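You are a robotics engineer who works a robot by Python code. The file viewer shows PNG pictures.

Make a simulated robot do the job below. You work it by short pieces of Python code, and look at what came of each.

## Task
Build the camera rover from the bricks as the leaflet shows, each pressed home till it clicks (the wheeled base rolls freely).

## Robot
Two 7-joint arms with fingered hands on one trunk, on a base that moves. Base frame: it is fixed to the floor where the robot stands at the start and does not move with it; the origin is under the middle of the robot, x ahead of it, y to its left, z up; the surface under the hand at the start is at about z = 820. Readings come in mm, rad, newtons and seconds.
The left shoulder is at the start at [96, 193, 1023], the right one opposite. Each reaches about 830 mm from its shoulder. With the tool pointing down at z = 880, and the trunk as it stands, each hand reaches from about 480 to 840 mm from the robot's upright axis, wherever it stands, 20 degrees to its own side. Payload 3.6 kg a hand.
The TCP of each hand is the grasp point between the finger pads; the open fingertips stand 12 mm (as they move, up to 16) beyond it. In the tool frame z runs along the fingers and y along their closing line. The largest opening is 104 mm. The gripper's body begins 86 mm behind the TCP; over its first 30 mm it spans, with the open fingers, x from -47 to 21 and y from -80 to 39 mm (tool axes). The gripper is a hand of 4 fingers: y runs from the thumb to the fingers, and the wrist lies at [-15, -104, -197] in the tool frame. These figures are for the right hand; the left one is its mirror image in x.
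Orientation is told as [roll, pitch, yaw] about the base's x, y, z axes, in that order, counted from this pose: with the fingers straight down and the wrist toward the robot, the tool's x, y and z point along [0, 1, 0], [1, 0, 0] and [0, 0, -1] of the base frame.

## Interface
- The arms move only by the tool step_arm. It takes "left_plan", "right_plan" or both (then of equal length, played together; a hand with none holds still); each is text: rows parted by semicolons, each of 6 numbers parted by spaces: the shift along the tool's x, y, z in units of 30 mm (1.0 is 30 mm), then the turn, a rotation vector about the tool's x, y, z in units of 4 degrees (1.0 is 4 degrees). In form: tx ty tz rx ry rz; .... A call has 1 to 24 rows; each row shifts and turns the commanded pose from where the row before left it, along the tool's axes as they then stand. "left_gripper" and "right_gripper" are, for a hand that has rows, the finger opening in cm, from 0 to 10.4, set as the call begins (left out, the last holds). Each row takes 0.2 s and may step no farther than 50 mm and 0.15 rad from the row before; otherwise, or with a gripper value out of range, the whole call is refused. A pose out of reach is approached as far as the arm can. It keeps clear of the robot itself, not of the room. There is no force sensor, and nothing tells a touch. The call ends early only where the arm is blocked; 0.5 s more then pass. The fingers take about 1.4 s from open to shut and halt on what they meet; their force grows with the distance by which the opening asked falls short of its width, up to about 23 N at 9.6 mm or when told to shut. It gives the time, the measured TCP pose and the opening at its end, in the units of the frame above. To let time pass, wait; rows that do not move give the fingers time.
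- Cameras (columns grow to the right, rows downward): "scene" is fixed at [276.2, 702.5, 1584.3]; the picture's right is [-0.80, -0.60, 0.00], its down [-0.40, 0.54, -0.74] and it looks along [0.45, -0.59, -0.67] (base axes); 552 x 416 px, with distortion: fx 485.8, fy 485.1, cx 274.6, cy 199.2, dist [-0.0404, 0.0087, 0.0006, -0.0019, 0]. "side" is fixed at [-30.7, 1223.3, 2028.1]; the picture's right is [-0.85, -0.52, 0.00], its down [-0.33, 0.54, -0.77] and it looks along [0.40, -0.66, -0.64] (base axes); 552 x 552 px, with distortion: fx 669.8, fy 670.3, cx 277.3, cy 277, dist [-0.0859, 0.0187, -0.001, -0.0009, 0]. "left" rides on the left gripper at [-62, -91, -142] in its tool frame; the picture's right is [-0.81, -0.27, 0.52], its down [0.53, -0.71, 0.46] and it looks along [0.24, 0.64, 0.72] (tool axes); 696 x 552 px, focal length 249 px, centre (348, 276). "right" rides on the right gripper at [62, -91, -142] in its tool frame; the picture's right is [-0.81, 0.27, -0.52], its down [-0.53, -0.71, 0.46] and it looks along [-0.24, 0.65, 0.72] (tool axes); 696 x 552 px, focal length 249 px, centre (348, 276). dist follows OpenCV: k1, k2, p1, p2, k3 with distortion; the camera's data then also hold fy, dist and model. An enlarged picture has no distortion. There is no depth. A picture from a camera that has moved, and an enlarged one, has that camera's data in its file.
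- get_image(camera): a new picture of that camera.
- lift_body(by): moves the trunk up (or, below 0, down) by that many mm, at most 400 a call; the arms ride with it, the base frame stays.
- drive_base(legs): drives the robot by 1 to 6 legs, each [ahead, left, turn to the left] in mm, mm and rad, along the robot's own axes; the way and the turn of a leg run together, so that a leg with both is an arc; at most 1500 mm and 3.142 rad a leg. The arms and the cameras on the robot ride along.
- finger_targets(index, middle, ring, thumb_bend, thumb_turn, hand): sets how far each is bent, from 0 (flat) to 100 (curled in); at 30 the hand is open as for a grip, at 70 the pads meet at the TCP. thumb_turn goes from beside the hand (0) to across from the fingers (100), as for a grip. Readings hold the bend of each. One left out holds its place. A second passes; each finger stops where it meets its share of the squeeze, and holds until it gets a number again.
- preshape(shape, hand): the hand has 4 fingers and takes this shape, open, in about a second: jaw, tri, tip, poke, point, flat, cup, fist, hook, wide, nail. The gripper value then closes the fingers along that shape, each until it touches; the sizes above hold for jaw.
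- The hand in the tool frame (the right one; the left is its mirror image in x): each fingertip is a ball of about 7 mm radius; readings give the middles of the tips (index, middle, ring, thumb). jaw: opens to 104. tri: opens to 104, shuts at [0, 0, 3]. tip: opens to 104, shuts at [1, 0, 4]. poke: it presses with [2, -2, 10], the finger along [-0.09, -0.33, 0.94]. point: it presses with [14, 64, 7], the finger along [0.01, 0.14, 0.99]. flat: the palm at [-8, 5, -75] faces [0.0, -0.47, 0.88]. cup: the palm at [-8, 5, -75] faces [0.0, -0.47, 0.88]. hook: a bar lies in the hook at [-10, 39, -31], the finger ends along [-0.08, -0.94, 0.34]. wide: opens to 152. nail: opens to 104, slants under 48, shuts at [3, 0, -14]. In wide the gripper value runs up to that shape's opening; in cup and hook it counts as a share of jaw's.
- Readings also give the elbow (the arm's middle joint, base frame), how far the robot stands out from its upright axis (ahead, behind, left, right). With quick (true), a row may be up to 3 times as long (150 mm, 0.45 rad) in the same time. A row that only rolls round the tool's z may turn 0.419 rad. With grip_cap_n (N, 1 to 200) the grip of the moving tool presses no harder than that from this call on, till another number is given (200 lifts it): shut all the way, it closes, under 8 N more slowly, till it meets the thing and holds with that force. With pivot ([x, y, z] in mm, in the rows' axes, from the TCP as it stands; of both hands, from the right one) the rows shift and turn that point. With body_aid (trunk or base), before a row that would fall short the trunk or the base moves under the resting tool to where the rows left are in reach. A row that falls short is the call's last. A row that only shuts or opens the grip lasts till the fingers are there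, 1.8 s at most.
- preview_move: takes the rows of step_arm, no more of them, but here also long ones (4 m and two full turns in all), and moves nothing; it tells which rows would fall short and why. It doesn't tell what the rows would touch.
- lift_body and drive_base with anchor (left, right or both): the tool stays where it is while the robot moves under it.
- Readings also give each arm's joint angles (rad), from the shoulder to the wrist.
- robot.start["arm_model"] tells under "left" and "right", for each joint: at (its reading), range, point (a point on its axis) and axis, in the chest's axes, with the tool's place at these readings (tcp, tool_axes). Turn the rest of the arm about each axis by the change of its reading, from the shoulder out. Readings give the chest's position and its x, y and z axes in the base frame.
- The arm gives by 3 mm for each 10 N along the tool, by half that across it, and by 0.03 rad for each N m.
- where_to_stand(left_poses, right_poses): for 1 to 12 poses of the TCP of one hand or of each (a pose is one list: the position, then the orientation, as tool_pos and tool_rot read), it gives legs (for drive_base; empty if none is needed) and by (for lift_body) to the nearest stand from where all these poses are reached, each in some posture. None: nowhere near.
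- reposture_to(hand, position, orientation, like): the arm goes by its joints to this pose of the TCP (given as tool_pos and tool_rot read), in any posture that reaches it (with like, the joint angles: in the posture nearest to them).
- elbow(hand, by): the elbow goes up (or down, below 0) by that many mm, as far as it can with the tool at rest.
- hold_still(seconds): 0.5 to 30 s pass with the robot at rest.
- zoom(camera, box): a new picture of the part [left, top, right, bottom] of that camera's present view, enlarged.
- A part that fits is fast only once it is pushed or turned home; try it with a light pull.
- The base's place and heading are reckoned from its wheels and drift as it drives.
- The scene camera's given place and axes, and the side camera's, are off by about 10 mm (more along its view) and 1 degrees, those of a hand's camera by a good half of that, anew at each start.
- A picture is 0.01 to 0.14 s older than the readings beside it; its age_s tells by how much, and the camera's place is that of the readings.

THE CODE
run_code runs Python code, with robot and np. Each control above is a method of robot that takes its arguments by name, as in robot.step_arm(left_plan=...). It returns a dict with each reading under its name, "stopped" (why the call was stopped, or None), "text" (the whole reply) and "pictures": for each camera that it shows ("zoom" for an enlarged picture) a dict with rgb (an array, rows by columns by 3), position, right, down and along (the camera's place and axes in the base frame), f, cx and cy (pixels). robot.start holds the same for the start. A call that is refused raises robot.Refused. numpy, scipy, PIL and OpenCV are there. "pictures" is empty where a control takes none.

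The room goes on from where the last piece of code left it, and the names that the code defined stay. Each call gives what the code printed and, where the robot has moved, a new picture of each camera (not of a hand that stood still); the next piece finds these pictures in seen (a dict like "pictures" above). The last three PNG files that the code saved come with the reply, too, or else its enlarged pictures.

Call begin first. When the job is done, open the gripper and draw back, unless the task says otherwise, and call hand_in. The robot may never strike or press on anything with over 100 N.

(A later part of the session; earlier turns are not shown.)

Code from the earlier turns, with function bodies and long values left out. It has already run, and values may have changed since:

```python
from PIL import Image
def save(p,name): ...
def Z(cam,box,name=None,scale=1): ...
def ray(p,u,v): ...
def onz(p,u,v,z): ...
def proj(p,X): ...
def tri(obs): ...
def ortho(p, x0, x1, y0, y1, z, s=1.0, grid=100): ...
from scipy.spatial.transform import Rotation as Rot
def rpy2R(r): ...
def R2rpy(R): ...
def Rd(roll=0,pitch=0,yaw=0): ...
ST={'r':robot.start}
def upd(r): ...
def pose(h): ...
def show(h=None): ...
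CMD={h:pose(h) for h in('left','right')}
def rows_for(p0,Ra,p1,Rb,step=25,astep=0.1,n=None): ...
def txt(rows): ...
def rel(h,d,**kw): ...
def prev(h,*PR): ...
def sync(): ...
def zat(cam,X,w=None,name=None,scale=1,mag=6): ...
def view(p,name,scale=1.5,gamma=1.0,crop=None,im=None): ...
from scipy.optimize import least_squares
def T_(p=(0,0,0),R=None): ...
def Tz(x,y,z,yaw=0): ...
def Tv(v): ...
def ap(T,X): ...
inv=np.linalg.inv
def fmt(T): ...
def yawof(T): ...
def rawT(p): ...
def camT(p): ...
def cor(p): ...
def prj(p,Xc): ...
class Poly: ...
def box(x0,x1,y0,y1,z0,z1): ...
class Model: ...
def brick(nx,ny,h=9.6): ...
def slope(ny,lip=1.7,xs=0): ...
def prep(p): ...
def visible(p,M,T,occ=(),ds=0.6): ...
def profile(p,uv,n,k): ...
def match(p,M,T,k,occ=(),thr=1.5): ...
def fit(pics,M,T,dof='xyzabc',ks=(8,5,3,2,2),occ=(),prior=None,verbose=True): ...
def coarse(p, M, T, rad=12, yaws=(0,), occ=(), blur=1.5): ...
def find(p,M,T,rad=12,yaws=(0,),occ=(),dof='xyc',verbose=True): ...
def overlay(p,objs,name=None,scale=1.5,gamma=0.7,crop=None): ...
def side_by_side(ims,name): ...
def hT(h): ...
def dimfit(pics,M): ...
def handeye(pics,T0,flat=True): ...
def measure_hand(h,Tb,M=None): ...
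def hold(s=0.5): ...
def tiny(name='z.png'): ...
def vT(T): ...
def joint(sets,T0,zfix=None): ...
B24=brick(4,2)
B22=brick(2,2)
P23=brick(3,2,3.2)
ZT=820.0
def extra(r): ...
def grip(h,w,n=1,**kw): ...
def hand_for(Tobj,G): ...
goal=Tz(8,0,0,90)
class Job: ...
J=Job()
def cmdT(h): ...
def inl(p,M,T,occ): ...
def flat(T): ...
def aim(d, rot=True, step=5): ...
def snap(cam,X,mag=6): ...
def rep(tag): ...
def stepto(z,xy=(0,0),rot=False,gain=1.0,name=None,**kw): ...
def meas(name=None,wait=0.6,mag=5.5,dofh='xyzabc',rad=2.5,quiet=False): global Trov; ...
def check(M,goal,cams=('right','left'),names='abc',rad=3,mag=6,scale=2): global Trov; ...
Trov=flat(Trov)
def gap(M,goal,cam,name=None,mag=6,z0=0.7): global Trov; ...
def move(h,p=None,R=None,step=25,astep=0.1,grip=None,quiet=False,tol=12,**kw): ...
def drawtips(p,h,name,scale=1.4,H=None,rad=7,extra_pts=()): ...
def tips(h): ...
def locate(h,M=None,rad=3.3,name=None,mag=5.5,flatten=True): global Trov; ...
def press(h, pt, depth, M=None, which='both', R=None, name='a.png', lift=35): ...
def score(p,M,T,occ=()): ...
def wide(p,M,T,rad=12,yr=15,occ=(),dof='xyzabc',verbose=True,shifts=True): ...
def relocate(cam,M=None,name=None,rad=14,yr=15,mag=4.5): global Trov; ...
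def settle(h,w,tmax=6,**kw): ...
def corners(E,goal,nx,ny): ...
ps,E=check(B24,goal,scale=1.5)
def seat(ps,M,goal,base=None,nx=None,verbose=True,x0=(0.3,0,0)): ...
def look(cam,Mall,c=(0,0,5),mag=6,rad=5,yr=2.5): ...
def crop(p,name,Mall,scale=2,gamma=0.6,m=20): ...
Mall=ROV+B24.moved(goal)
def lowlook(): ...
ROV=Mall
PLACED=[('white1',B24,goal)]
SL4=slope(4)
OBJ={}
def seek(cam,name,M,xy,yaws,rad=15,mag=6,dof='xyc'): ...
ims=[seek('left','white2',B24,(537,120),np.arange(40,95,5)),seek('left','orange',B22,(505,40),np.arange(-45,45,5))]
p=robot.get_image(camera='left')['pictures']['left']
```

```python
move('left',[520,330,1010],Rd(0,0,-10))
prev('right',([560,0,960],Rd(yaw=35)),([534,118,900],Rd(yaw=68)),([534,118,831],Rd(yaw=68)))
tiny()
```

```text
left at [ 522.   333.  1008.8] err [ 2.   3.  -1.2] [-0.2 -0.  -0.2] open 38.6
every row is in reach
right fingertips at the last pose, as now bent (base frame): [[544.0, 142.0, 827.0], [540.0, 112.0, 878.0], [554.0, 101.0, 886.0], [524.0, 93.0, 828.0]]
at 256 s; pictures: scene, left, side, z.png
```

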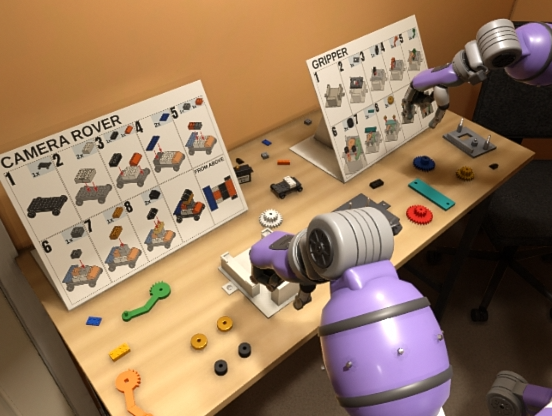

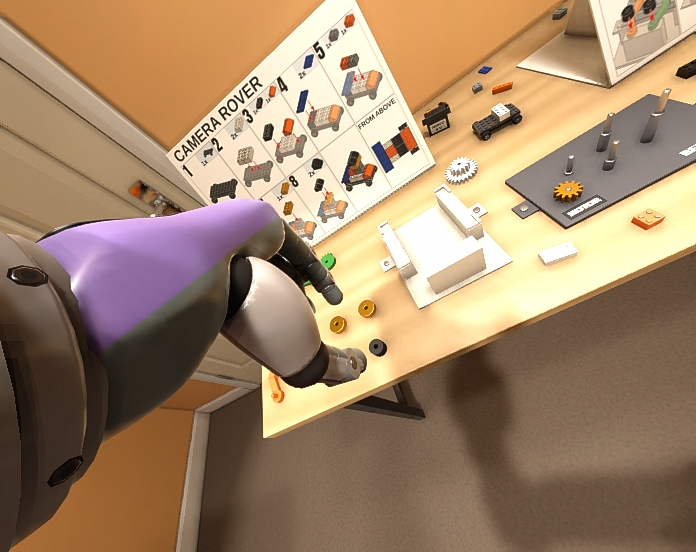

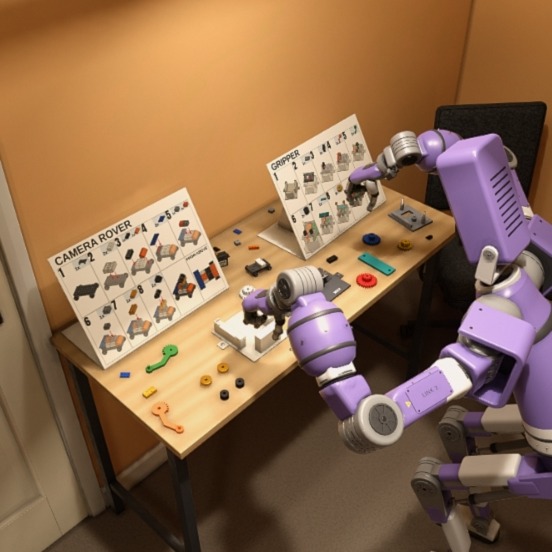

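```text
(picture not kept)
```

```python
def resync(h,k=0.6):
    p,R=pose(h);p0,Ra=CMD[h]
    CMD[h]=(p0+k*(p-p0),Rot.from_rotvec(k*Rot.from_matrix(R@Ra.T).as_rotvec()).as_matrix()@Ra)
resync('left');resync('right')
def over(h,M,T,Hrel,dz,rad=4,yr=2.5,name=None,step=8,dof='xyzc'):
    # look, then put the hand at T@Hrel raised by dz, by the difference seen in its own camera
    hold(0.6); p=snap(h,T[:3,3]+[0,0,5],6)
    T1=wide(p,M,Tz(T[0,3],T[1,3],ZT,yawof(T)),rad,yr,dof=dof,verbose=False,shifts=False)
    Hw=T1@Hrel; Hw[2,3]+=dz; Hn=p['hand']
    print('brick',fmt(T1),'score %.2f'%score(p,M,T1),'hand in brick',ap(inv(T1),Hn[:3,3]).round(1))
    if name: overlay(p,[(M,T1)],name,1.2,0.6)
    R=Hw[:3,:3]@Hn[:3,:3].T@CMD[h][1]
    if np.degrees(Rot.from_matrix(R@CMD[h][1].T).magnitude())<0.7: R=CMD[h][1]
    move(h,CMD[h][0]+Hw[:3,3]-Hn[:3,3],R,step=step,quiet=True)
    return T1
def Hr(yaw,z,x=0,y=0,pitch=0,roll=0): return T_((x,y,z),Rd(roll,pitch,yaw))
move('right',[560,0,960],Rd(yaw=35),grip=4.4); move('right',[534,118,900],Rd(yaw=68)); resync('right')
T=over('right',B24,OBJ['white2'],Hr(0,11.2),22,rad=6)
T=over('right',B24,T,Hr(0,11.2),12,name='a.png')
q=snap('left',T[:3,3]+[0,0,30],4); view(q,'b.png',1.2,0.8)
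```

```text
right at [559.8   1.8 960.2] err [-0.2  1.8  0.2] [ 0.1 -0.2  0. ] open 44.0
right at [536.  116.3 902.9] err [ 2.  -1.7  2.9] [-0.  -0.2 -1. ] open 44.0
brick xyz 535.47 119.86 818.22 rpy 0.00 0.00 67.91 score 0.80 hand in brick [-1.8 -1.6 82. ]
NOTE ['right hand out of reach, approached as far as the arm can: row 7 (row 7: joint 7 at its end (1 is at the shoulder); short by 7.0 mm and 0.0 rad)']
right at [534.  118.8 858.8] err [-0.4 -0.4  5.8] [-0.1 -0.1 -1. ] open 44.0
brick xyz 534.19 119.91 819.45 rpy 0.00 0.00 67.86 score 0.78 hand in brick [ 0.3 -0.1 39.5]
at 264 s; pictures: scene, right, side, a.png, b.png
```

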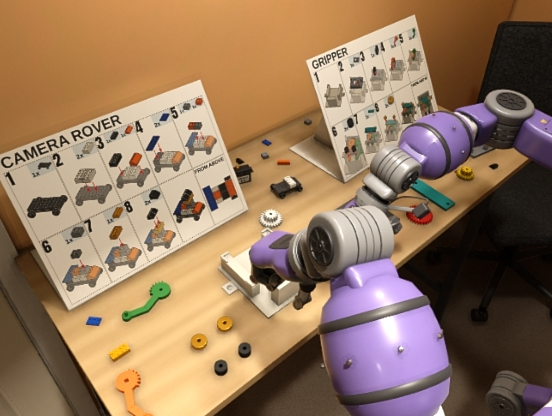

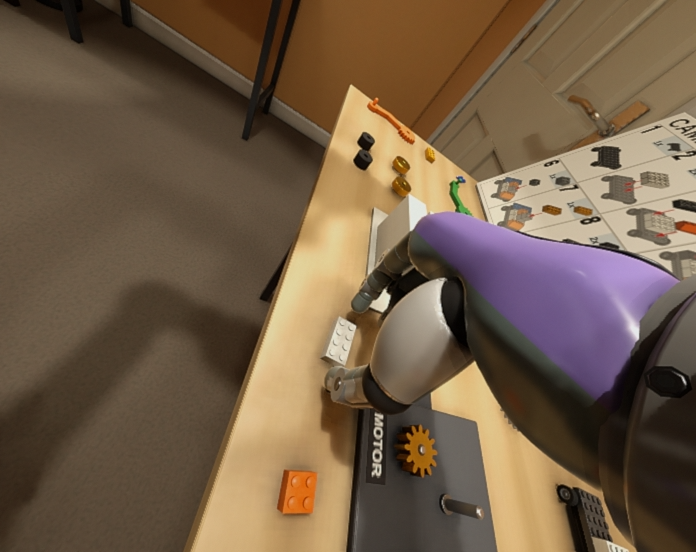

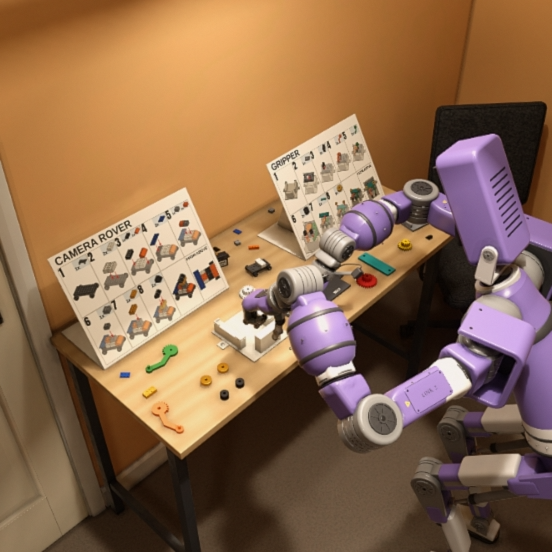

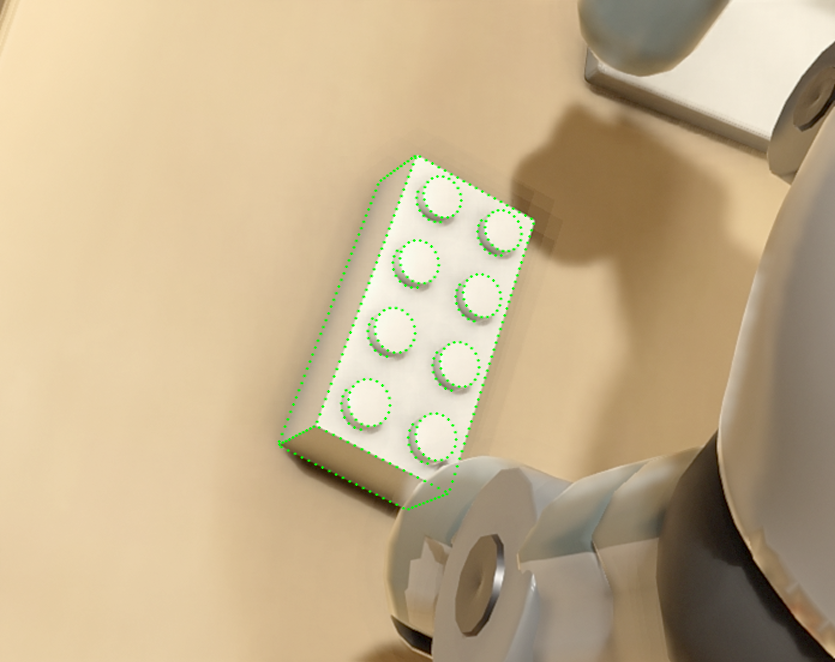

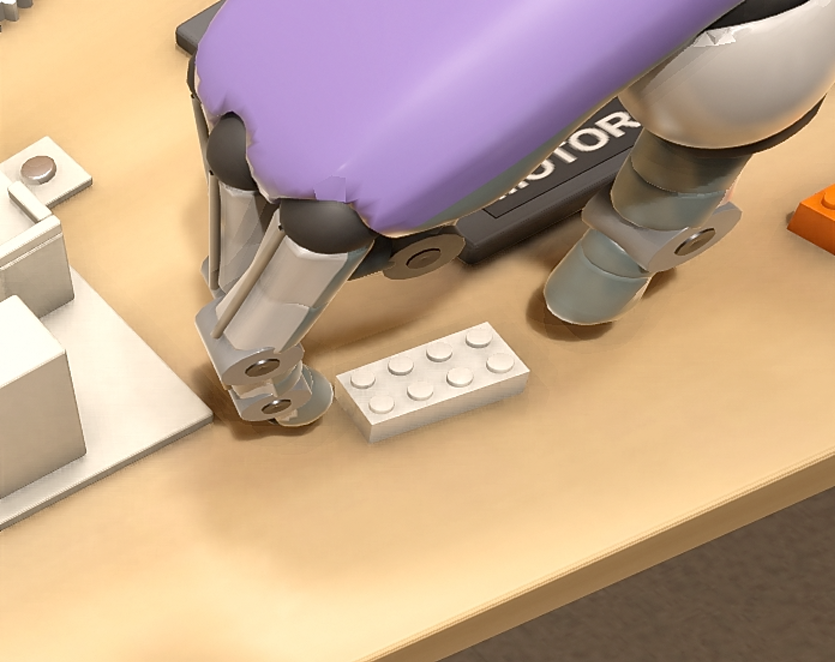

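```python
show('right'); print(CMD['right'][0])
T=over('right',B24,T,Hr(0,11.2),0,step=3); hold(0.5); show('right')
def close(h,M,T,cap=15,name='a.png'):
    settle(h,0,grip_cap_n=cap)
    p=snap(h,T[:3,3]+[0,0,5],6); Th=find(p,M,T,3,(-3,0,3),dof='xyzabc',verbose=False)
    G=inv(p['hand'])@Th; print('in hand',fmt(G),'score %.2f'%score(p,M,Th))
    if name: overlay(p,[(M,Th)],name,1.2,0.6)
    return G
def inhand(h,M,G,name=None,rad=3):
    hold(0.5); p=snap(h,(hT(h)@G)[:3,3],6); Th=find(p,M,p['hand']@G,rad,(-3,0,3),dof='xyzabc',verbose=False)
    G=inv(p['hand'])@Th; print('in hand',fmt(G),'score %.2f'%score(p,M,Th),'open',ST['r'][h+'_opening'])
    if name: overlay(p,[(M,Th)],name,1.2,0.6)
    return G
G=close('right',B24,T)
rel('right',[0,0,24],step=8); G=inhand('right',B24,G,'a.png')
```

```text
right [534.4 117.4 843.5] [-6.000e-02  2.300e-01  6.744e+01] open 44.0 tip q [ 2.28  0.28 -1.64  1.58 -1.59  0.89 -2.99] elb [ 400. -250. 1053.]
[534.22896827 119.02165915 836.65501821]
brick xyz 535.72 119.35 819.43 rpy 0.00 0.00 67.92 score 0.79 hand in brick [-1.   0.6 23.4]
right [533.3 119.5 832.2] [ 0.11  0.11 67.49] open 41.7 tip q [ 2.26  0.28 -1.64  1.58 -1.61  0.87 -3.  ] elb [ 399. -253. 1044.]
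opening 27.0 tips [[0.0, 20.3, 3.7], [-0.6, -20.9, 2.9]]
in hand xyz 0.48 -0.06 12.00 rpy 179.66 0.10 89.13 score 0.71
right at [534.7 117.7 855.3] err [-0.5 -2.   6.8] [-0.  -0.1 -0.9] open 26.6
in hand xyz 0.51 0.25 11.94 rpy 179.62 -0.61 89.41 score 0.71 open 26.6
at 270 s; pictures: scene, right, side, a.png
```

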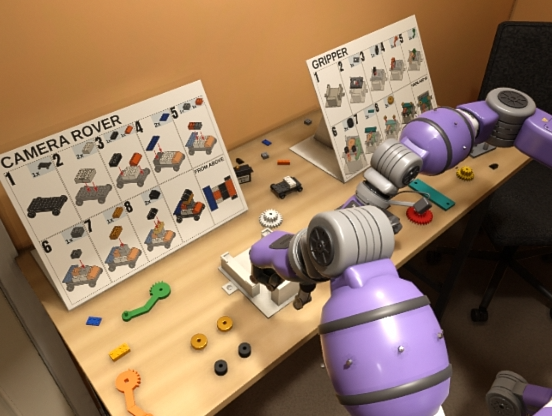

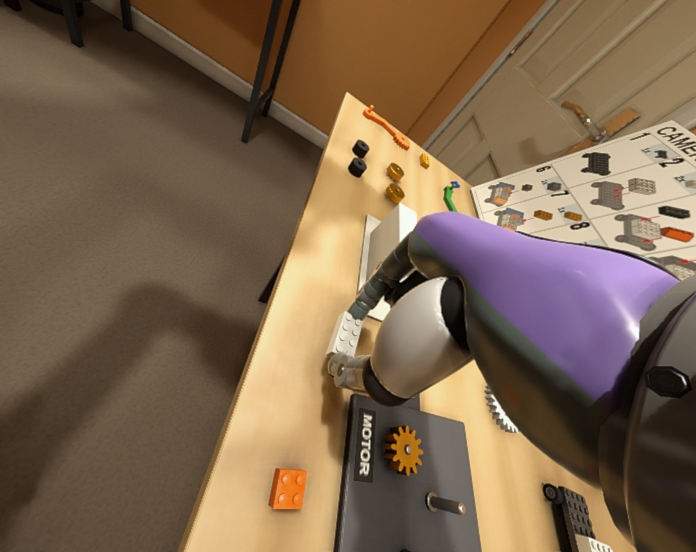

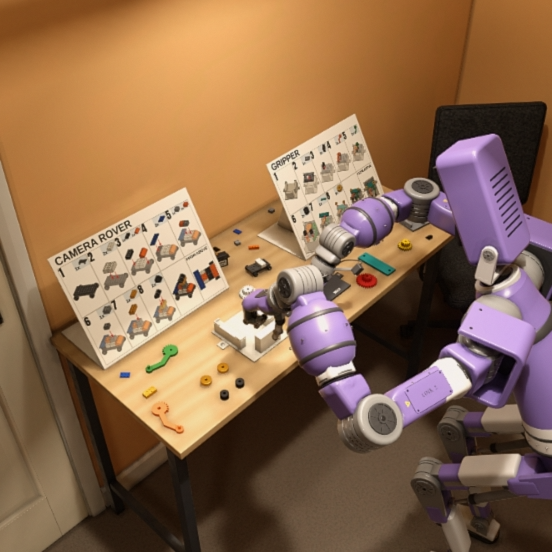

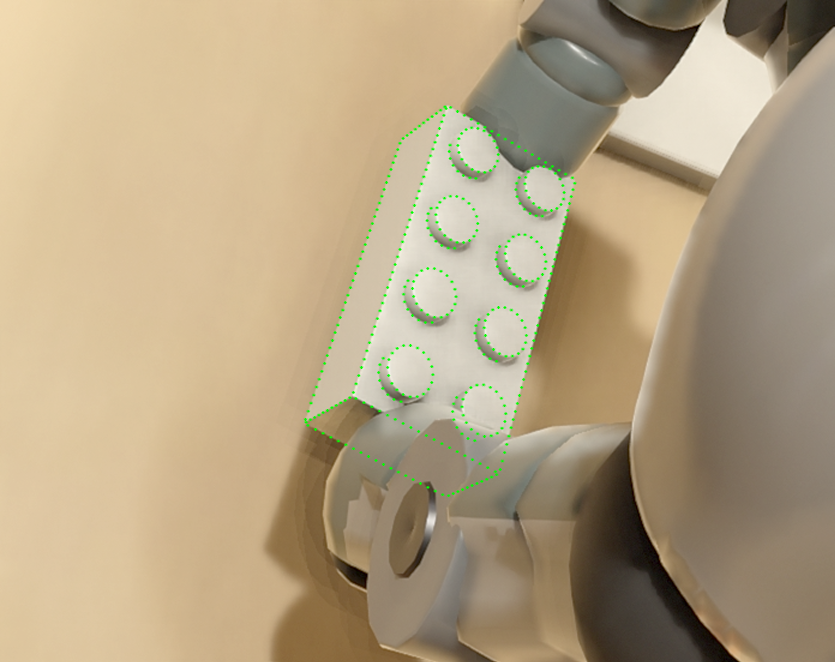

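```python
def move(h,p=None,R=None,step=25,astep=0.1,grip=None,quiet=False,tol=12,**kw):
    p0,Ra=CMD[h]
    p=p0 if p is None else np.array(p,float); R=Ra if R is None else R
    rows=rows_for(p0,Ra,p,R,step,astep);short=False
    for i in range(0,len(rows),24):
        a={h+'_plan':txt(rows[i:i+24])}
        if grip is not None: a[h+'_gripper']=grip
        r=upd(robot.step_arm(**a,**kw)); ex=extra(r)
        if ex: print('NOTE',ex)
        if r['stopped'] or any('out of reach' in x or 'short' in x for x in ex): short=True;break
    pm,Rm=pose(h)
    e=pm-p; ea=np.degrees(Rot.from_matrix(Rm@R.T).as_rotvec())
    bad=np.linalg.norm(e)>tol or np.linalg.norm(ea)>5
    CMD[h]=(pm,Rm) if (short or bad) else (p,R)
    if not quiet or bad or short: print(h,'at',pm.round(1),'err',e.round(1),ea.round(1),'open',r[h+'_opening'])
    if short or bad: raise RuntimeError('move fell short')
    return r
CMD['right']=pose('right')
move('right',[540,100,920],Rd(yaw=62),step=15); resync('right')
move('right',[640,20,930],Rd(yaw=10)); resync('right')
def start_place(h,M,G,goal,d=(0,0,16),name='a.png',up=25):
    J.h,J.M,J.G,J.goal=h,M,G,goal
    H=Trov@T_(d)@goal@inv(G); print('hand goal',H[:3,3].round(1),np.degrees(R2rpy(H[:3,:3])).round(1))
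    move(h,H[:3,3]+[0,0,up],H[:3,:3],step=20,quiet=True); resync(h); hold(0.5)
    relocate(h,rad=8,yr=5)
    J.G=inhand(h,M,G)
    H=Trov@T_(d)@goal@inv(J.G)
    move(h,H[:3,3],H[:3,:3],step=8,quiet=True); meas(name)
start_place('right',B24,G,Tz(-8,0,0,90),(-1.5,0,16))
```

```text
right at [541.6 100.  920.6] err [1.6 0.  0.6] [-0.1  0.   0.5] open 26.6
right at [637.8  20.5 929.7] err [-2.2  0.5 -0.3] [ 0.1  0.1 -0.3] open 26.1
hand goal [773.1 -21.9 864.4] [  0.4  -0.6 -22.5]
NOTE ['right hand out of reach, approached as far as the arm can: row 8 (row 8: the arm is stretched; short by 7.0 mm and 0.017 rad)']
right at [767.5 -21.1 890.1] err [-5.6  0.8  0.7] [-0.  -0.1  1.4] open 25.7
Traceback (most recent call last):
  File "code47", line 30, in <module>
    start_place('right',B24,G,Tz(-8,0,0,90),(-1.5,0,16))
    ~~~~~~~~~~~^^^^^^^^^^^^^^^^^^^^^^^^^^^^^^^^^^^^^^^^^
  File "code47", line 25, in start_place
    move(h,H[:3,3]+[0,0,up],H[:3,:3],step=20,quiet=True); resync(h); hold(0.5)
    ~~~~^^^^^^^^^^^^^^^^^^^^^^^^^^^^^^^^^^^^^^^^^^^^^^^^
  File "code47", line 17, in move
    if short or bad: raise RuntimeError('move fell short')
                     ^^^^^^^^^^^^^^^^^^^^^^^^^^^^^^^^^^^^^
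RuntimeError: move fell short
at 276 s; pictures: scene, right, side
```

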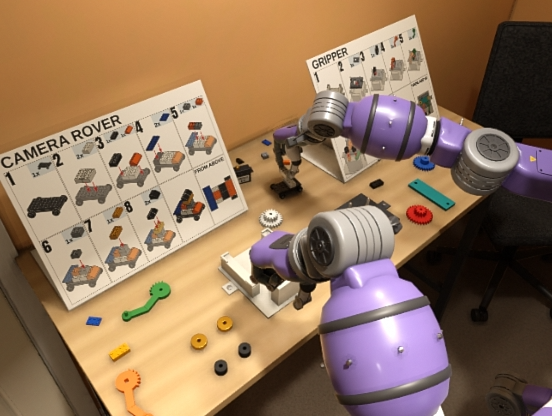

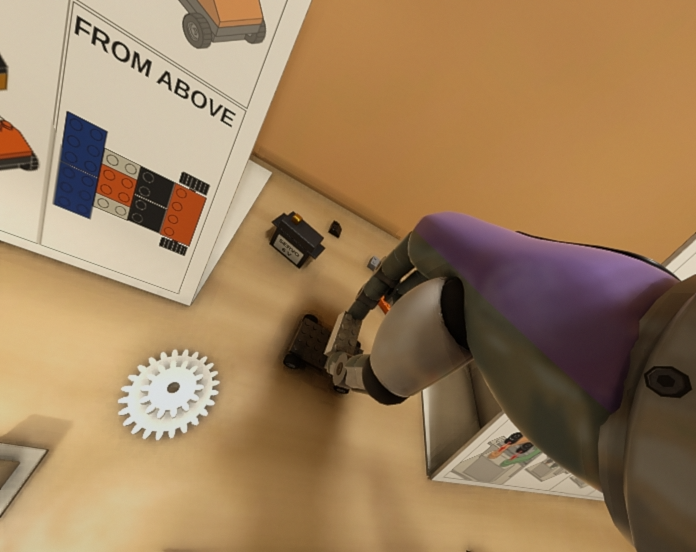

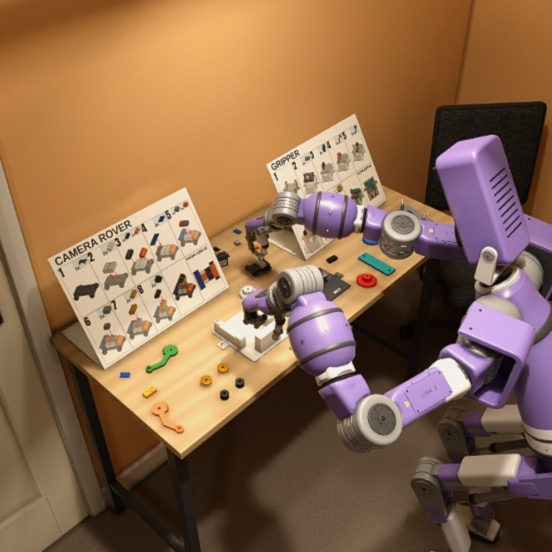

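```python
move('right',[640,-25,935],Rd(yaw=-15))
def drive(*legs,**kw):
    r=upd(robot.drive_base(legs=[list(map(float,l)) for l in legs],**kw)); print(extra(r),r['robot x, y, heading']); hold(0.5); sync(); return r
drive([100,0,0]); show()
start_place('right',B24,G,Tz(-8,0,0,90),(-1.5,0,16))
```

```text
right at [640.6 -24.8 935.9] err [0.6 0.2 0.9] [ 0.   0.  -0.2] open 25.7
[] [97.6, -2.2, -0.001]
left [ 619.   332.6 1009.2] [ -0.06  -0.06 -10.2 ] open 38.6 tip q [ 2.28  1.28 -1.06  1.84  1.51 -1.52  0.38] elb [ 304.  484. 1053.]
right [737.5 -24.1 935.7] [  0.     0.17 -15.18] open 25.7 tip q [ 2.63  0.29 -1.84  1.44 -1.79  1.37 -1.7 ] elb [ 477. -252. 1146.]
hand goal [773.1 -21.9 864.4] [  0.4  -0.6 -22.5]
wide: xyz 770.46 -30.85 837.22 rpy -0.32 0.25 -111.24 score 0.53
in hand xyz 0.76 1.06 12.39 rpy -179.56 -0.94 89.85 score 0.70 open 25.7
err [-4.2   0.11 17.75] ang [-0.   0.1  0. ] | cmdz 865.6 inhand [ 1.   0.7 11.9] rover [769.5 -30.6 836.4] -111.5 inl 0.77 0.52
at 283 s; pictures: scene, right, left, side, a.png
```

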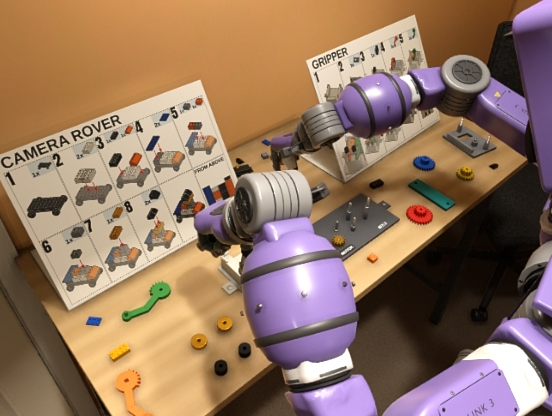

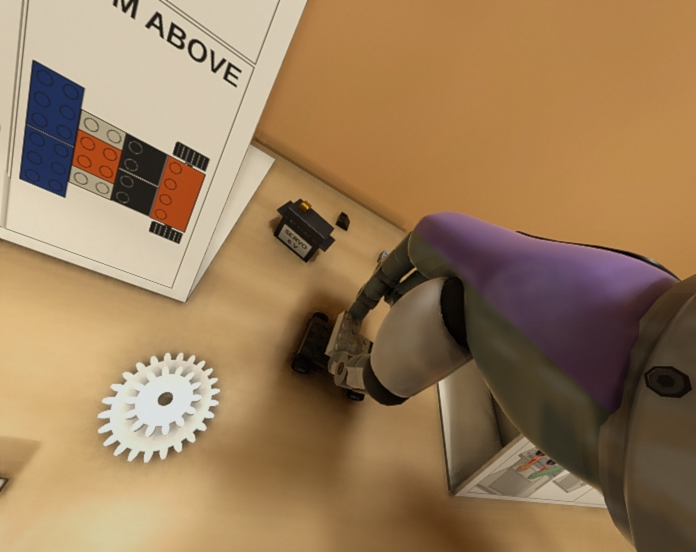

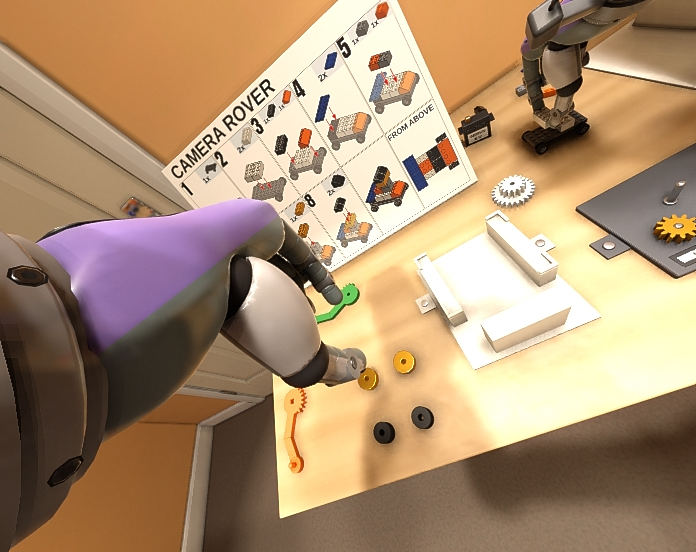

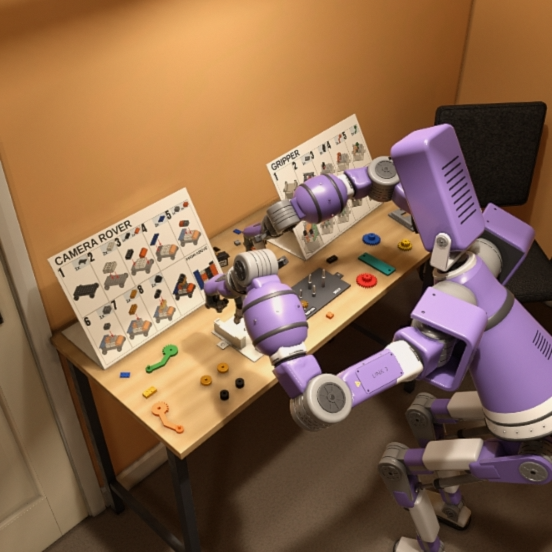

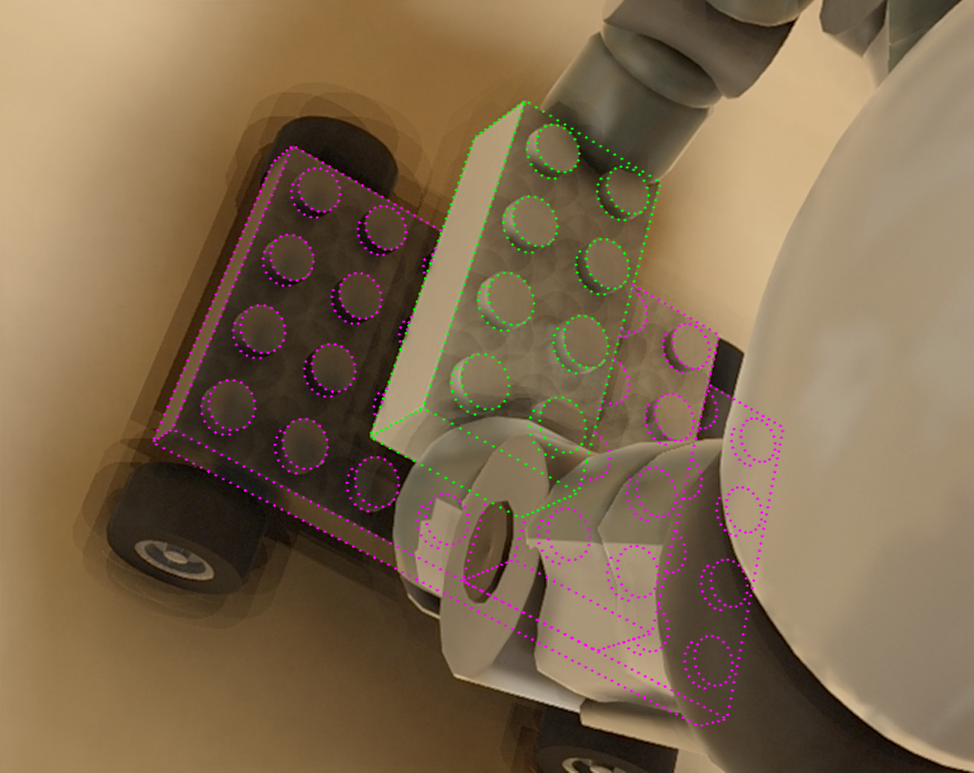

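```python
stepto(13,(-1.3,0)); stepto(8,(-1.2,0)); stepto(5,(-0.7,0)); stepto(3.5,(-0.3,0.1)); stepto(2.1,(-0.1,0.1),name='a.png')
```

```text
err [-0.99  0.2  13.47] ang [-0.2  0.1 -0.1] | cmdz 860.8 inhand [ 1.   0.6 11.7] rover [770.5 -30.6 836.9] -111.4 inl 0.76 0.55
err [-1.29 -0.35  8.5 ] ang [ 0.   0.3 -0. ] | cmdz 855.4 inhand [ 1.1  0.6 11.7] rover [769.7 -30.1 836.5] -111.3 inl 0.74 0.54
err [-0.67  0.63  4.73] ang [ 0.1  0.2 -0. ] | cmdz 851.9 inhand [ 1.   0.7 11.7] rover [769.7 -31.8 836.9] -111.5 inl 0.73 0.51
err [-0.67  0.59  3.8 ] ang [ 0.   0.2 -0.1] | cmdz 850.6 inhand [ 1.   0.7 11.8] rover [769.5 -30.7 835.6] -111.3 inl 0.74 0.50
err [ 0.05 -0.26  1.03] ang [ 0.1  0.3 -0. ] | cmdz 848.9 inhand [ 0.9  0.8 12. ] rover [769.8 -31.1 836.4] -111.3 inl 0.73 0.50
at 290 s; pictures: scene, right, side, a.png
```

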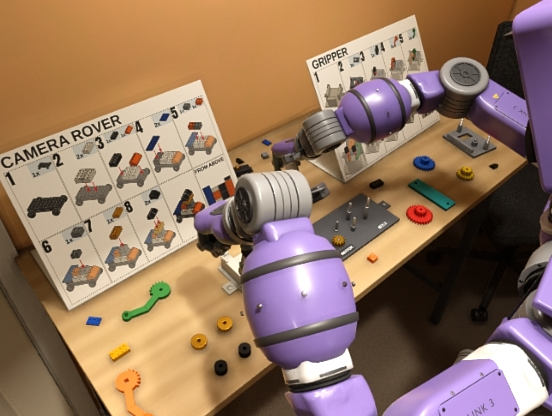

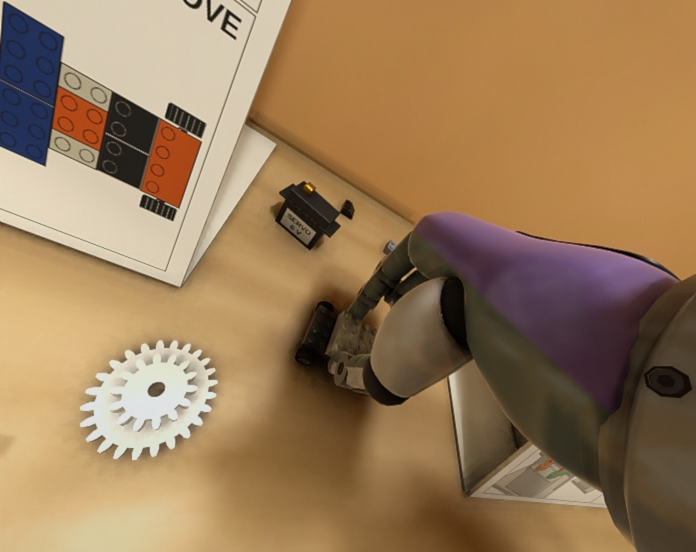

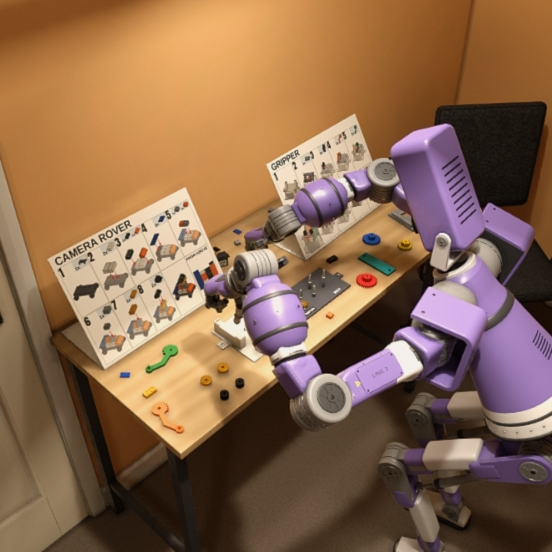

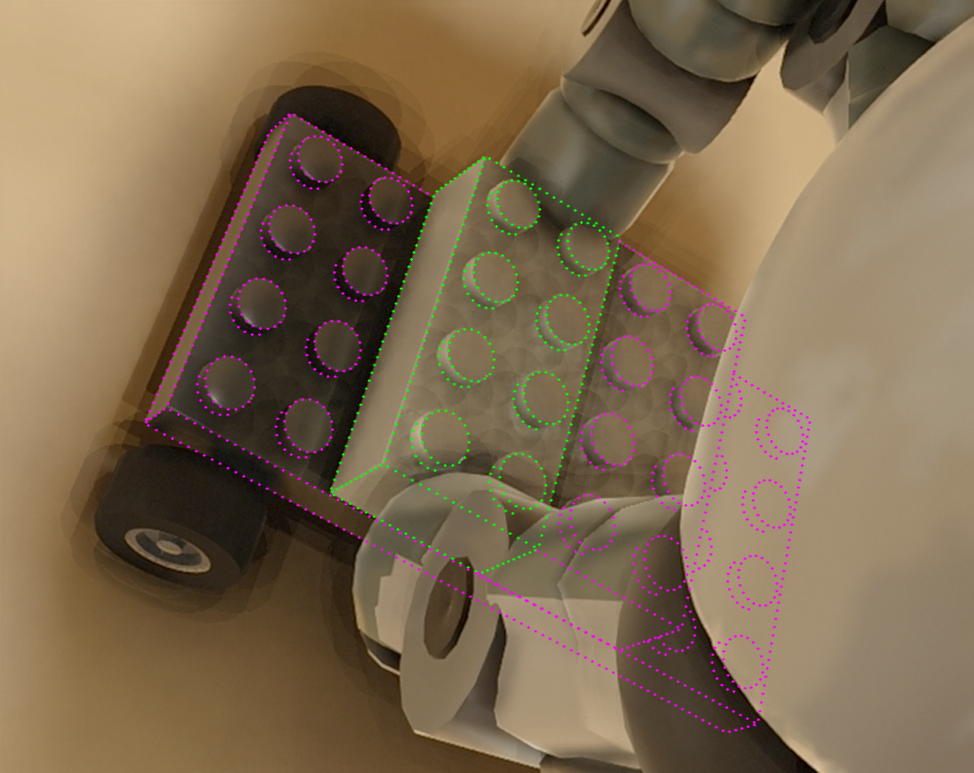

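```python
def catch(depth=4.5,name=None):
    rel(J.h,[0,0,-depth],step=1.5,quiet=True); meas(name)
    rel(J.h,[0,0,depth-1],step=2,quiet=True); meas()
def release(w=4.4,up=16):
    settle(J.h,w); rel(J.h,[0,0,up],step=6,quiet=True); hold(0.5)
catch(); release()
def seatlook(cams,M,goal,name='a.png',z=0.5,scale=1.5):
    Mall=ROV+M.moved(T_((0,0,z))@goal)
    ps=[look(c,Mall,c=goal[:3,3]*0.5+[0,0,5]) for c in cams]
    global Trov
    E=seat(ps,M,goal,x0=(z,0,0)); Trov=flat(ps[0]['Tr'])
    if name: crop(ps[0],name,Mall,scale,0.55)
    return E
rel('right',[0,0,15],quiet=True); hold(0.5)
E=seatlook(['right'],B24,J.goal,z=1.2,name=None)
press('right',[-8,0,12.3],17,M=ROV+B24.moved(E),which='index',name='b.png')
E=seatlook(['right'],B24,J.goal,z=0.3)
```

```text
err [ 0.08 -0.05  0.82] ang [0.6 0.5 0.1] | cmdz 844.4 inhand [ 0.4  0.8 11.2] rover [770.5 -30.5 835.5] -111.3 inl 0.77 0.49
err [ 0.1  -0.07  0.85] ang [ 0.5  0.5 -0.1] | cmdz 847.9 inhand [ 0.4  0.7 11.8] rover [769.1 -31.9 835.7] -111.4 inl 0.73 0.50
opening 43.1 tips [[-0.4, 29.9, 3.8], [-0.5, -30.2, 3.5]]
seat z 0.37 tilt 0.9 1.4 (-0,-16):-0.07 (-16,-16):0.32 (-0,16):0.42 (-16,16):0.81 sc [np.float64(0.46)]
tips over point by [ 0.4 -0.   2.3] (array([-0.4, 29.9,  3.8]), array([ -0.5, -30.2,   3.5]))
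lag 16.2 (array([-0.2, 28.7,  4.1]), array([ -0.5, -30.2,   3.5]))
seat z 1.20 tilt -0.7 0.1 (-0,-16):1.37 (-16,-16):1.39 (-0,16):1.00 (-16,16):1.02 sc [np.float64(0.72)]
at 309 s; pictures: scene, right, side, b.png, a.png
```

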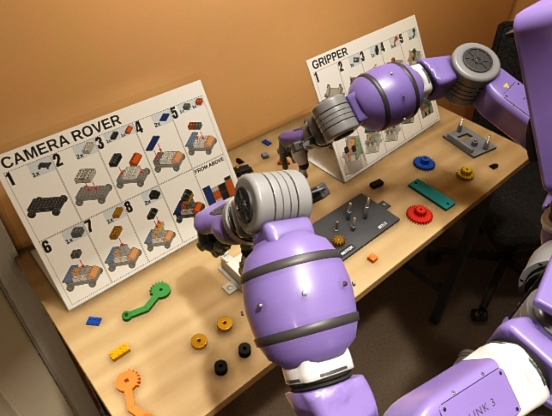

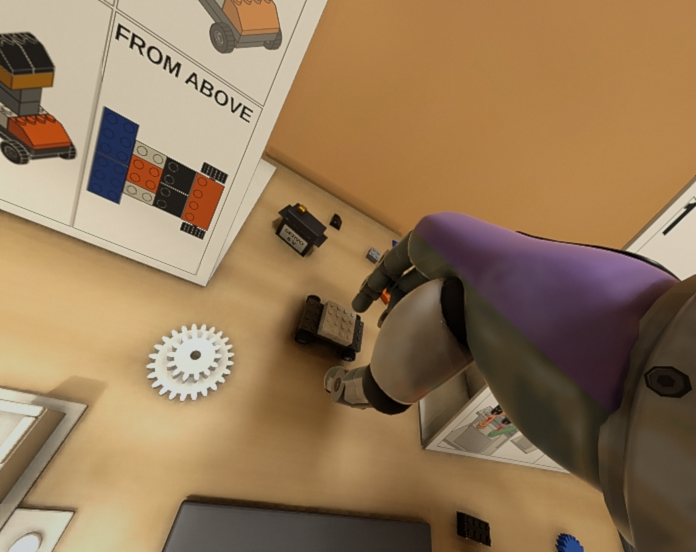

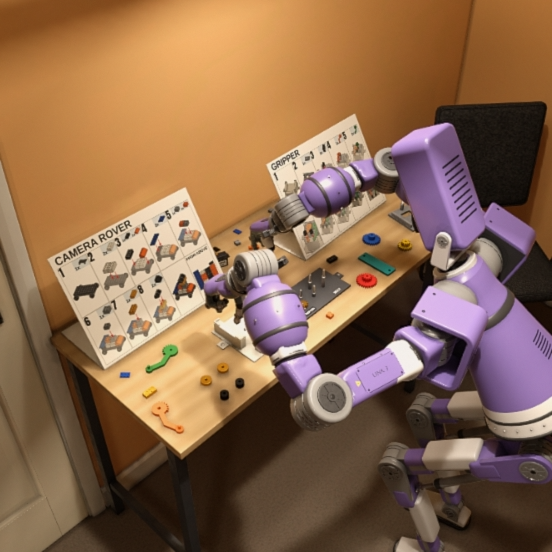

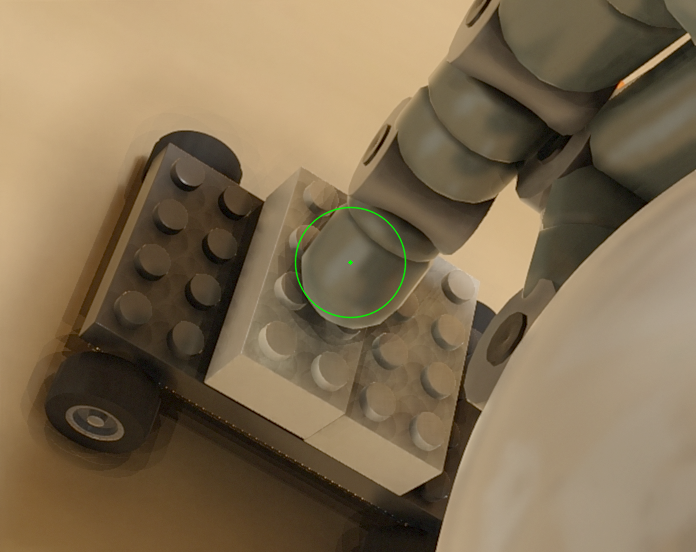

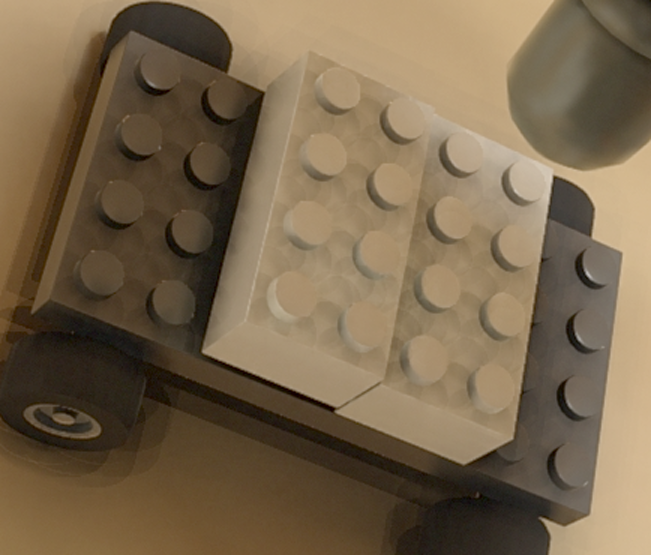

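```python
press('right',[-8,-5,12.3],18,M=ROV+B24.moved(E),which='index',name=None)
E=seatlook(['right'],B24,J.goal,z=0.6,name=None)
press('right',[-8,4,12.0],18,M=ROV+B24.moved(E),which='index',name=None)
E=seatlook(['right'],B24,J.goal,z=0.3)
```

```text
tips over point by [0.1 0.2 2.4] (array([ 0.6, 29.6,  4.1]), array([ -0.5, -30.2,   3.5]))
lag 17.4 (array([ 0. , 27.8,  4.4]), array([ -0.5, -30.2,   3.5]))
seat z -0.02 tilt -0.1 -0.4 (-0,-16):0.07 (-16,-16):-0.04 (-0,16):-0.01 (-16,16):-0.12 sc [np.float64(0.72)]
tips over point by [ 0.5 -0.2  3. ] (array([-0.8, 29.1,  3.5]), array([ -0.5, -30.2,   3.5]))
lag 14.8 (array([ 0.3, 28.7,  4.1]), array([ -0.5, -30.2,   3.5]))
seat z 0.11 tilt 0.0 -0.7 (-0,-16):0.20 (-16,-16):0.01 (-0,16):0.21 (-16,16):0.02 sc [np.float64(0.75)]
at 331 s; pictures: scene, right, side, a.png
```

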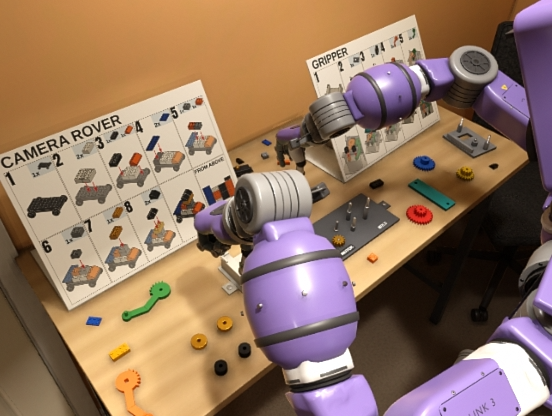

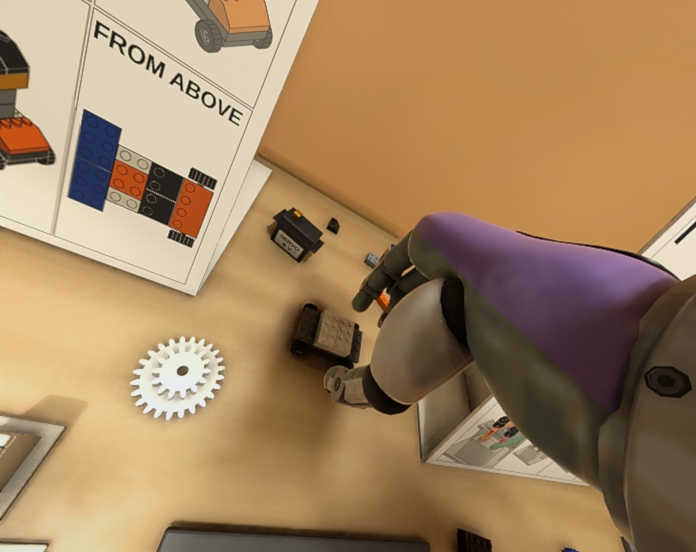

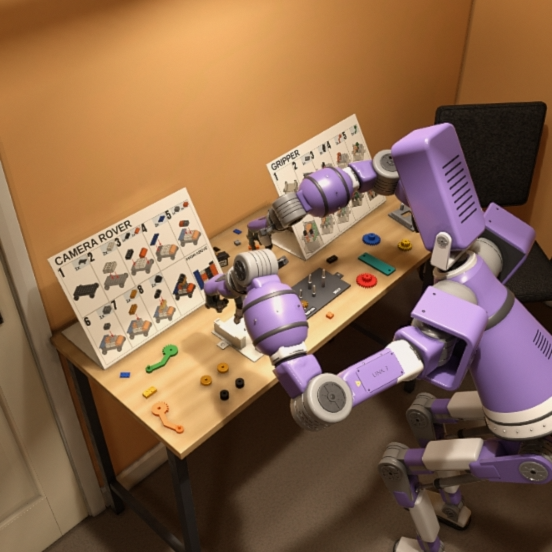

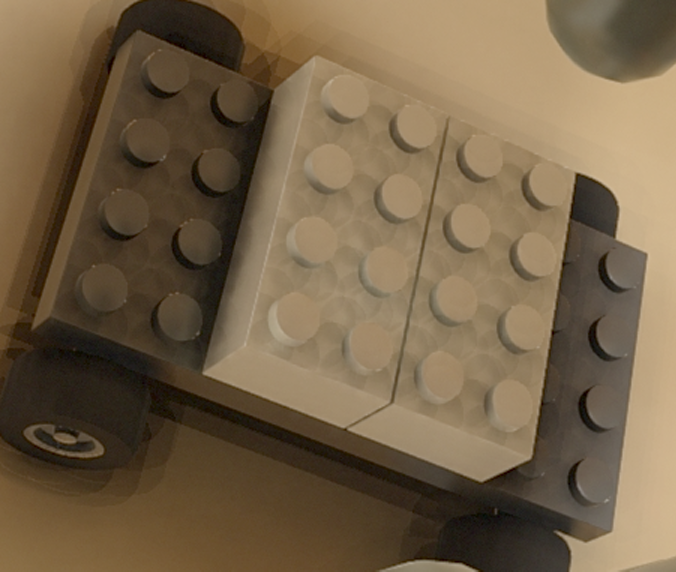

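```python
def commit(name,M,goal):
    global ROV
    ROV=ROV+M.moved(goal); PLACED.append((name,M,goal))
commit('white2',B24,J.goal)
move('right',[700,-50,940],Rd(yaw=-10)); move('right',[620,-190,930],Rd(yaw=20)); resync('right'); hold(0.6)
side_by_side([seek('right','black',B24,(608,-180),np.arange(50,100,5))],'a.png')
T=OBJ['black']; y=yawof(T)
prev('right',(T[:3,3]+[0,0,80],Rd(yaw=y)),(T[:3,3]+[0,0,11],Rd(yaw=y)))
```

```text
right at [699.8 -49.7 938.2] err [-0.2  0.3 -1.8] [-0.2 -0.1 -0. ] open 45.7
right at [ 619.5 -189.4  930. ] err [-0.5  0.6  0. ] [-0.3 -0.  -0.1] open 45.7
black xyz 607.91 -176.74 820.00 rpy 0.00 0.00 68.75 score 0.89
right hand would fall short: row 6, 7, 8, 9, 10 (row 6: joint 7 at its end (1 is at the shoulder); short by 3.0 mm and 0.087 rad; another posture of the arm reaches the last pose; with body_aid the robot looks for a place from which the rows are in reach)
right fingertips at the last pose, as now bent (base frame): [[619.0, -149.0, 827.0], [615.0, -183.0, 878.0], [629.0, -192.0, 887.0], [597.0, -204.0, 828.0]]
at 335 s; pictures: scene, right, side, a.png
```

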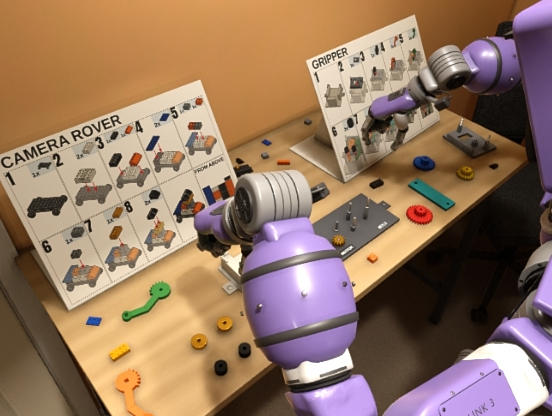

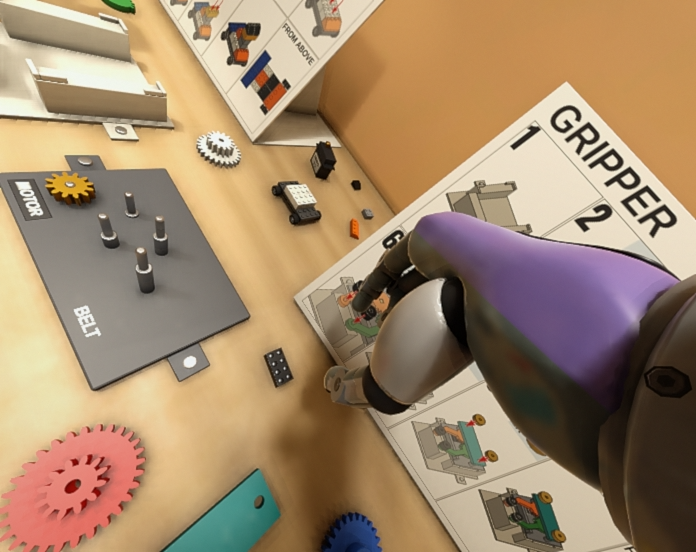

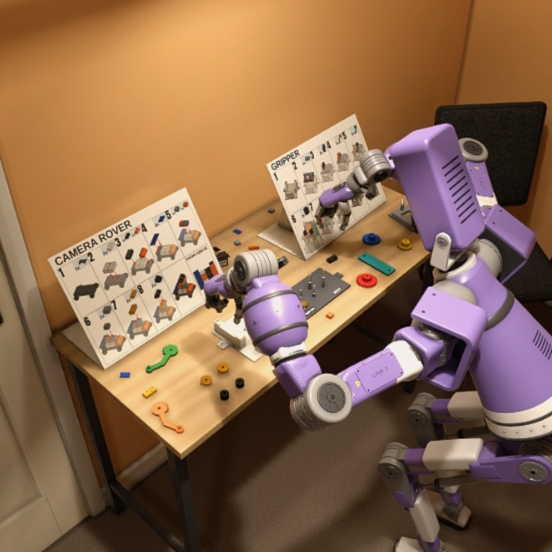

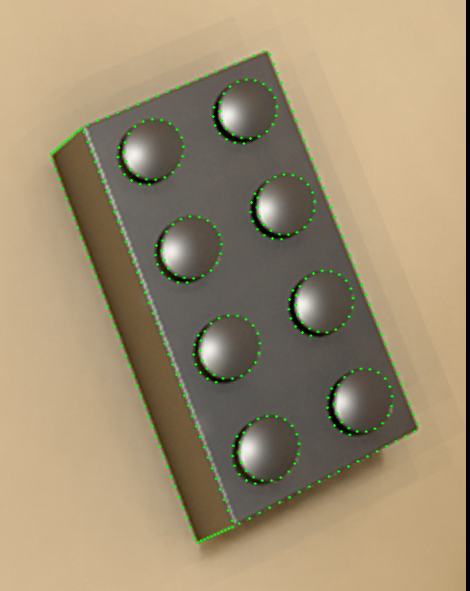

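```python
move('right',[560,-230,1080],Rd(yaw=10)); show('right')
q=np.array(ST['r']['right_joint angles']); like=q.copy(); like[4]+=np.pi; like[5]*=-1; like[6]+=np.pi; print(like)
p,R=pose('right')
try:
    r=upd(robot.reposture_to(hand='right',position=list(map(float,p)),orientation=list(map(float,R2rpy(R))),like=list(map(float,like)))); print(extra(r))
except robot.Refused as e: print('refused',e)
hold(0.5); CMD['right']=pose('right'); show()
prev('right',(T[:3,3]+[0,0,80],Rd(yaw=y)),(T[:3,3]+[0,0,11],Rd(yaw=y)))
```

```text
right at [ 560.3 -230.6 1080. ] err [ 0.3 -0.6  0. ] [-0.  -0.1  0. ] open 45.7
right [ 560.3 -230.6 1080. ] [-0.06 -0.06 10.03] open 45.7 tip q [ 2.68  1.12 -1.24  2.01 -1.49  1.69 -2.4 ] elb [ 327. -461. 1114.]
[ 2.684       1.124      -1.237       2.007       1.65059265 -1.688
  0.74359265]
[]
left [ 618.4  332.6 1009.2] [ -0.06  -0.06 -10.2 ] open 38.6 tip q [ 2.26  1.27 -1.03  1.84  1.5  -1.54  0.38] elb [ 305.  484. 1050.]
right [ 561.4 -231.6 1079.7] [-0.17 -0.17 10.14] open 45.7 tip q [ 2.62  1.11 -1.15  2.    1.63 -1.72  0.74] elb [ 336. -462. 1105.]
every row is in reach
right fingertips at the last pose, as now bent (base frame): [[617.0, -148.0, 827.0], [613.0, -183.0, 878.0], [627.0, -191.0, 887.0], [595.0, -204.0, 828.0]]
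at 342 s; pictures: scene, right, side
```

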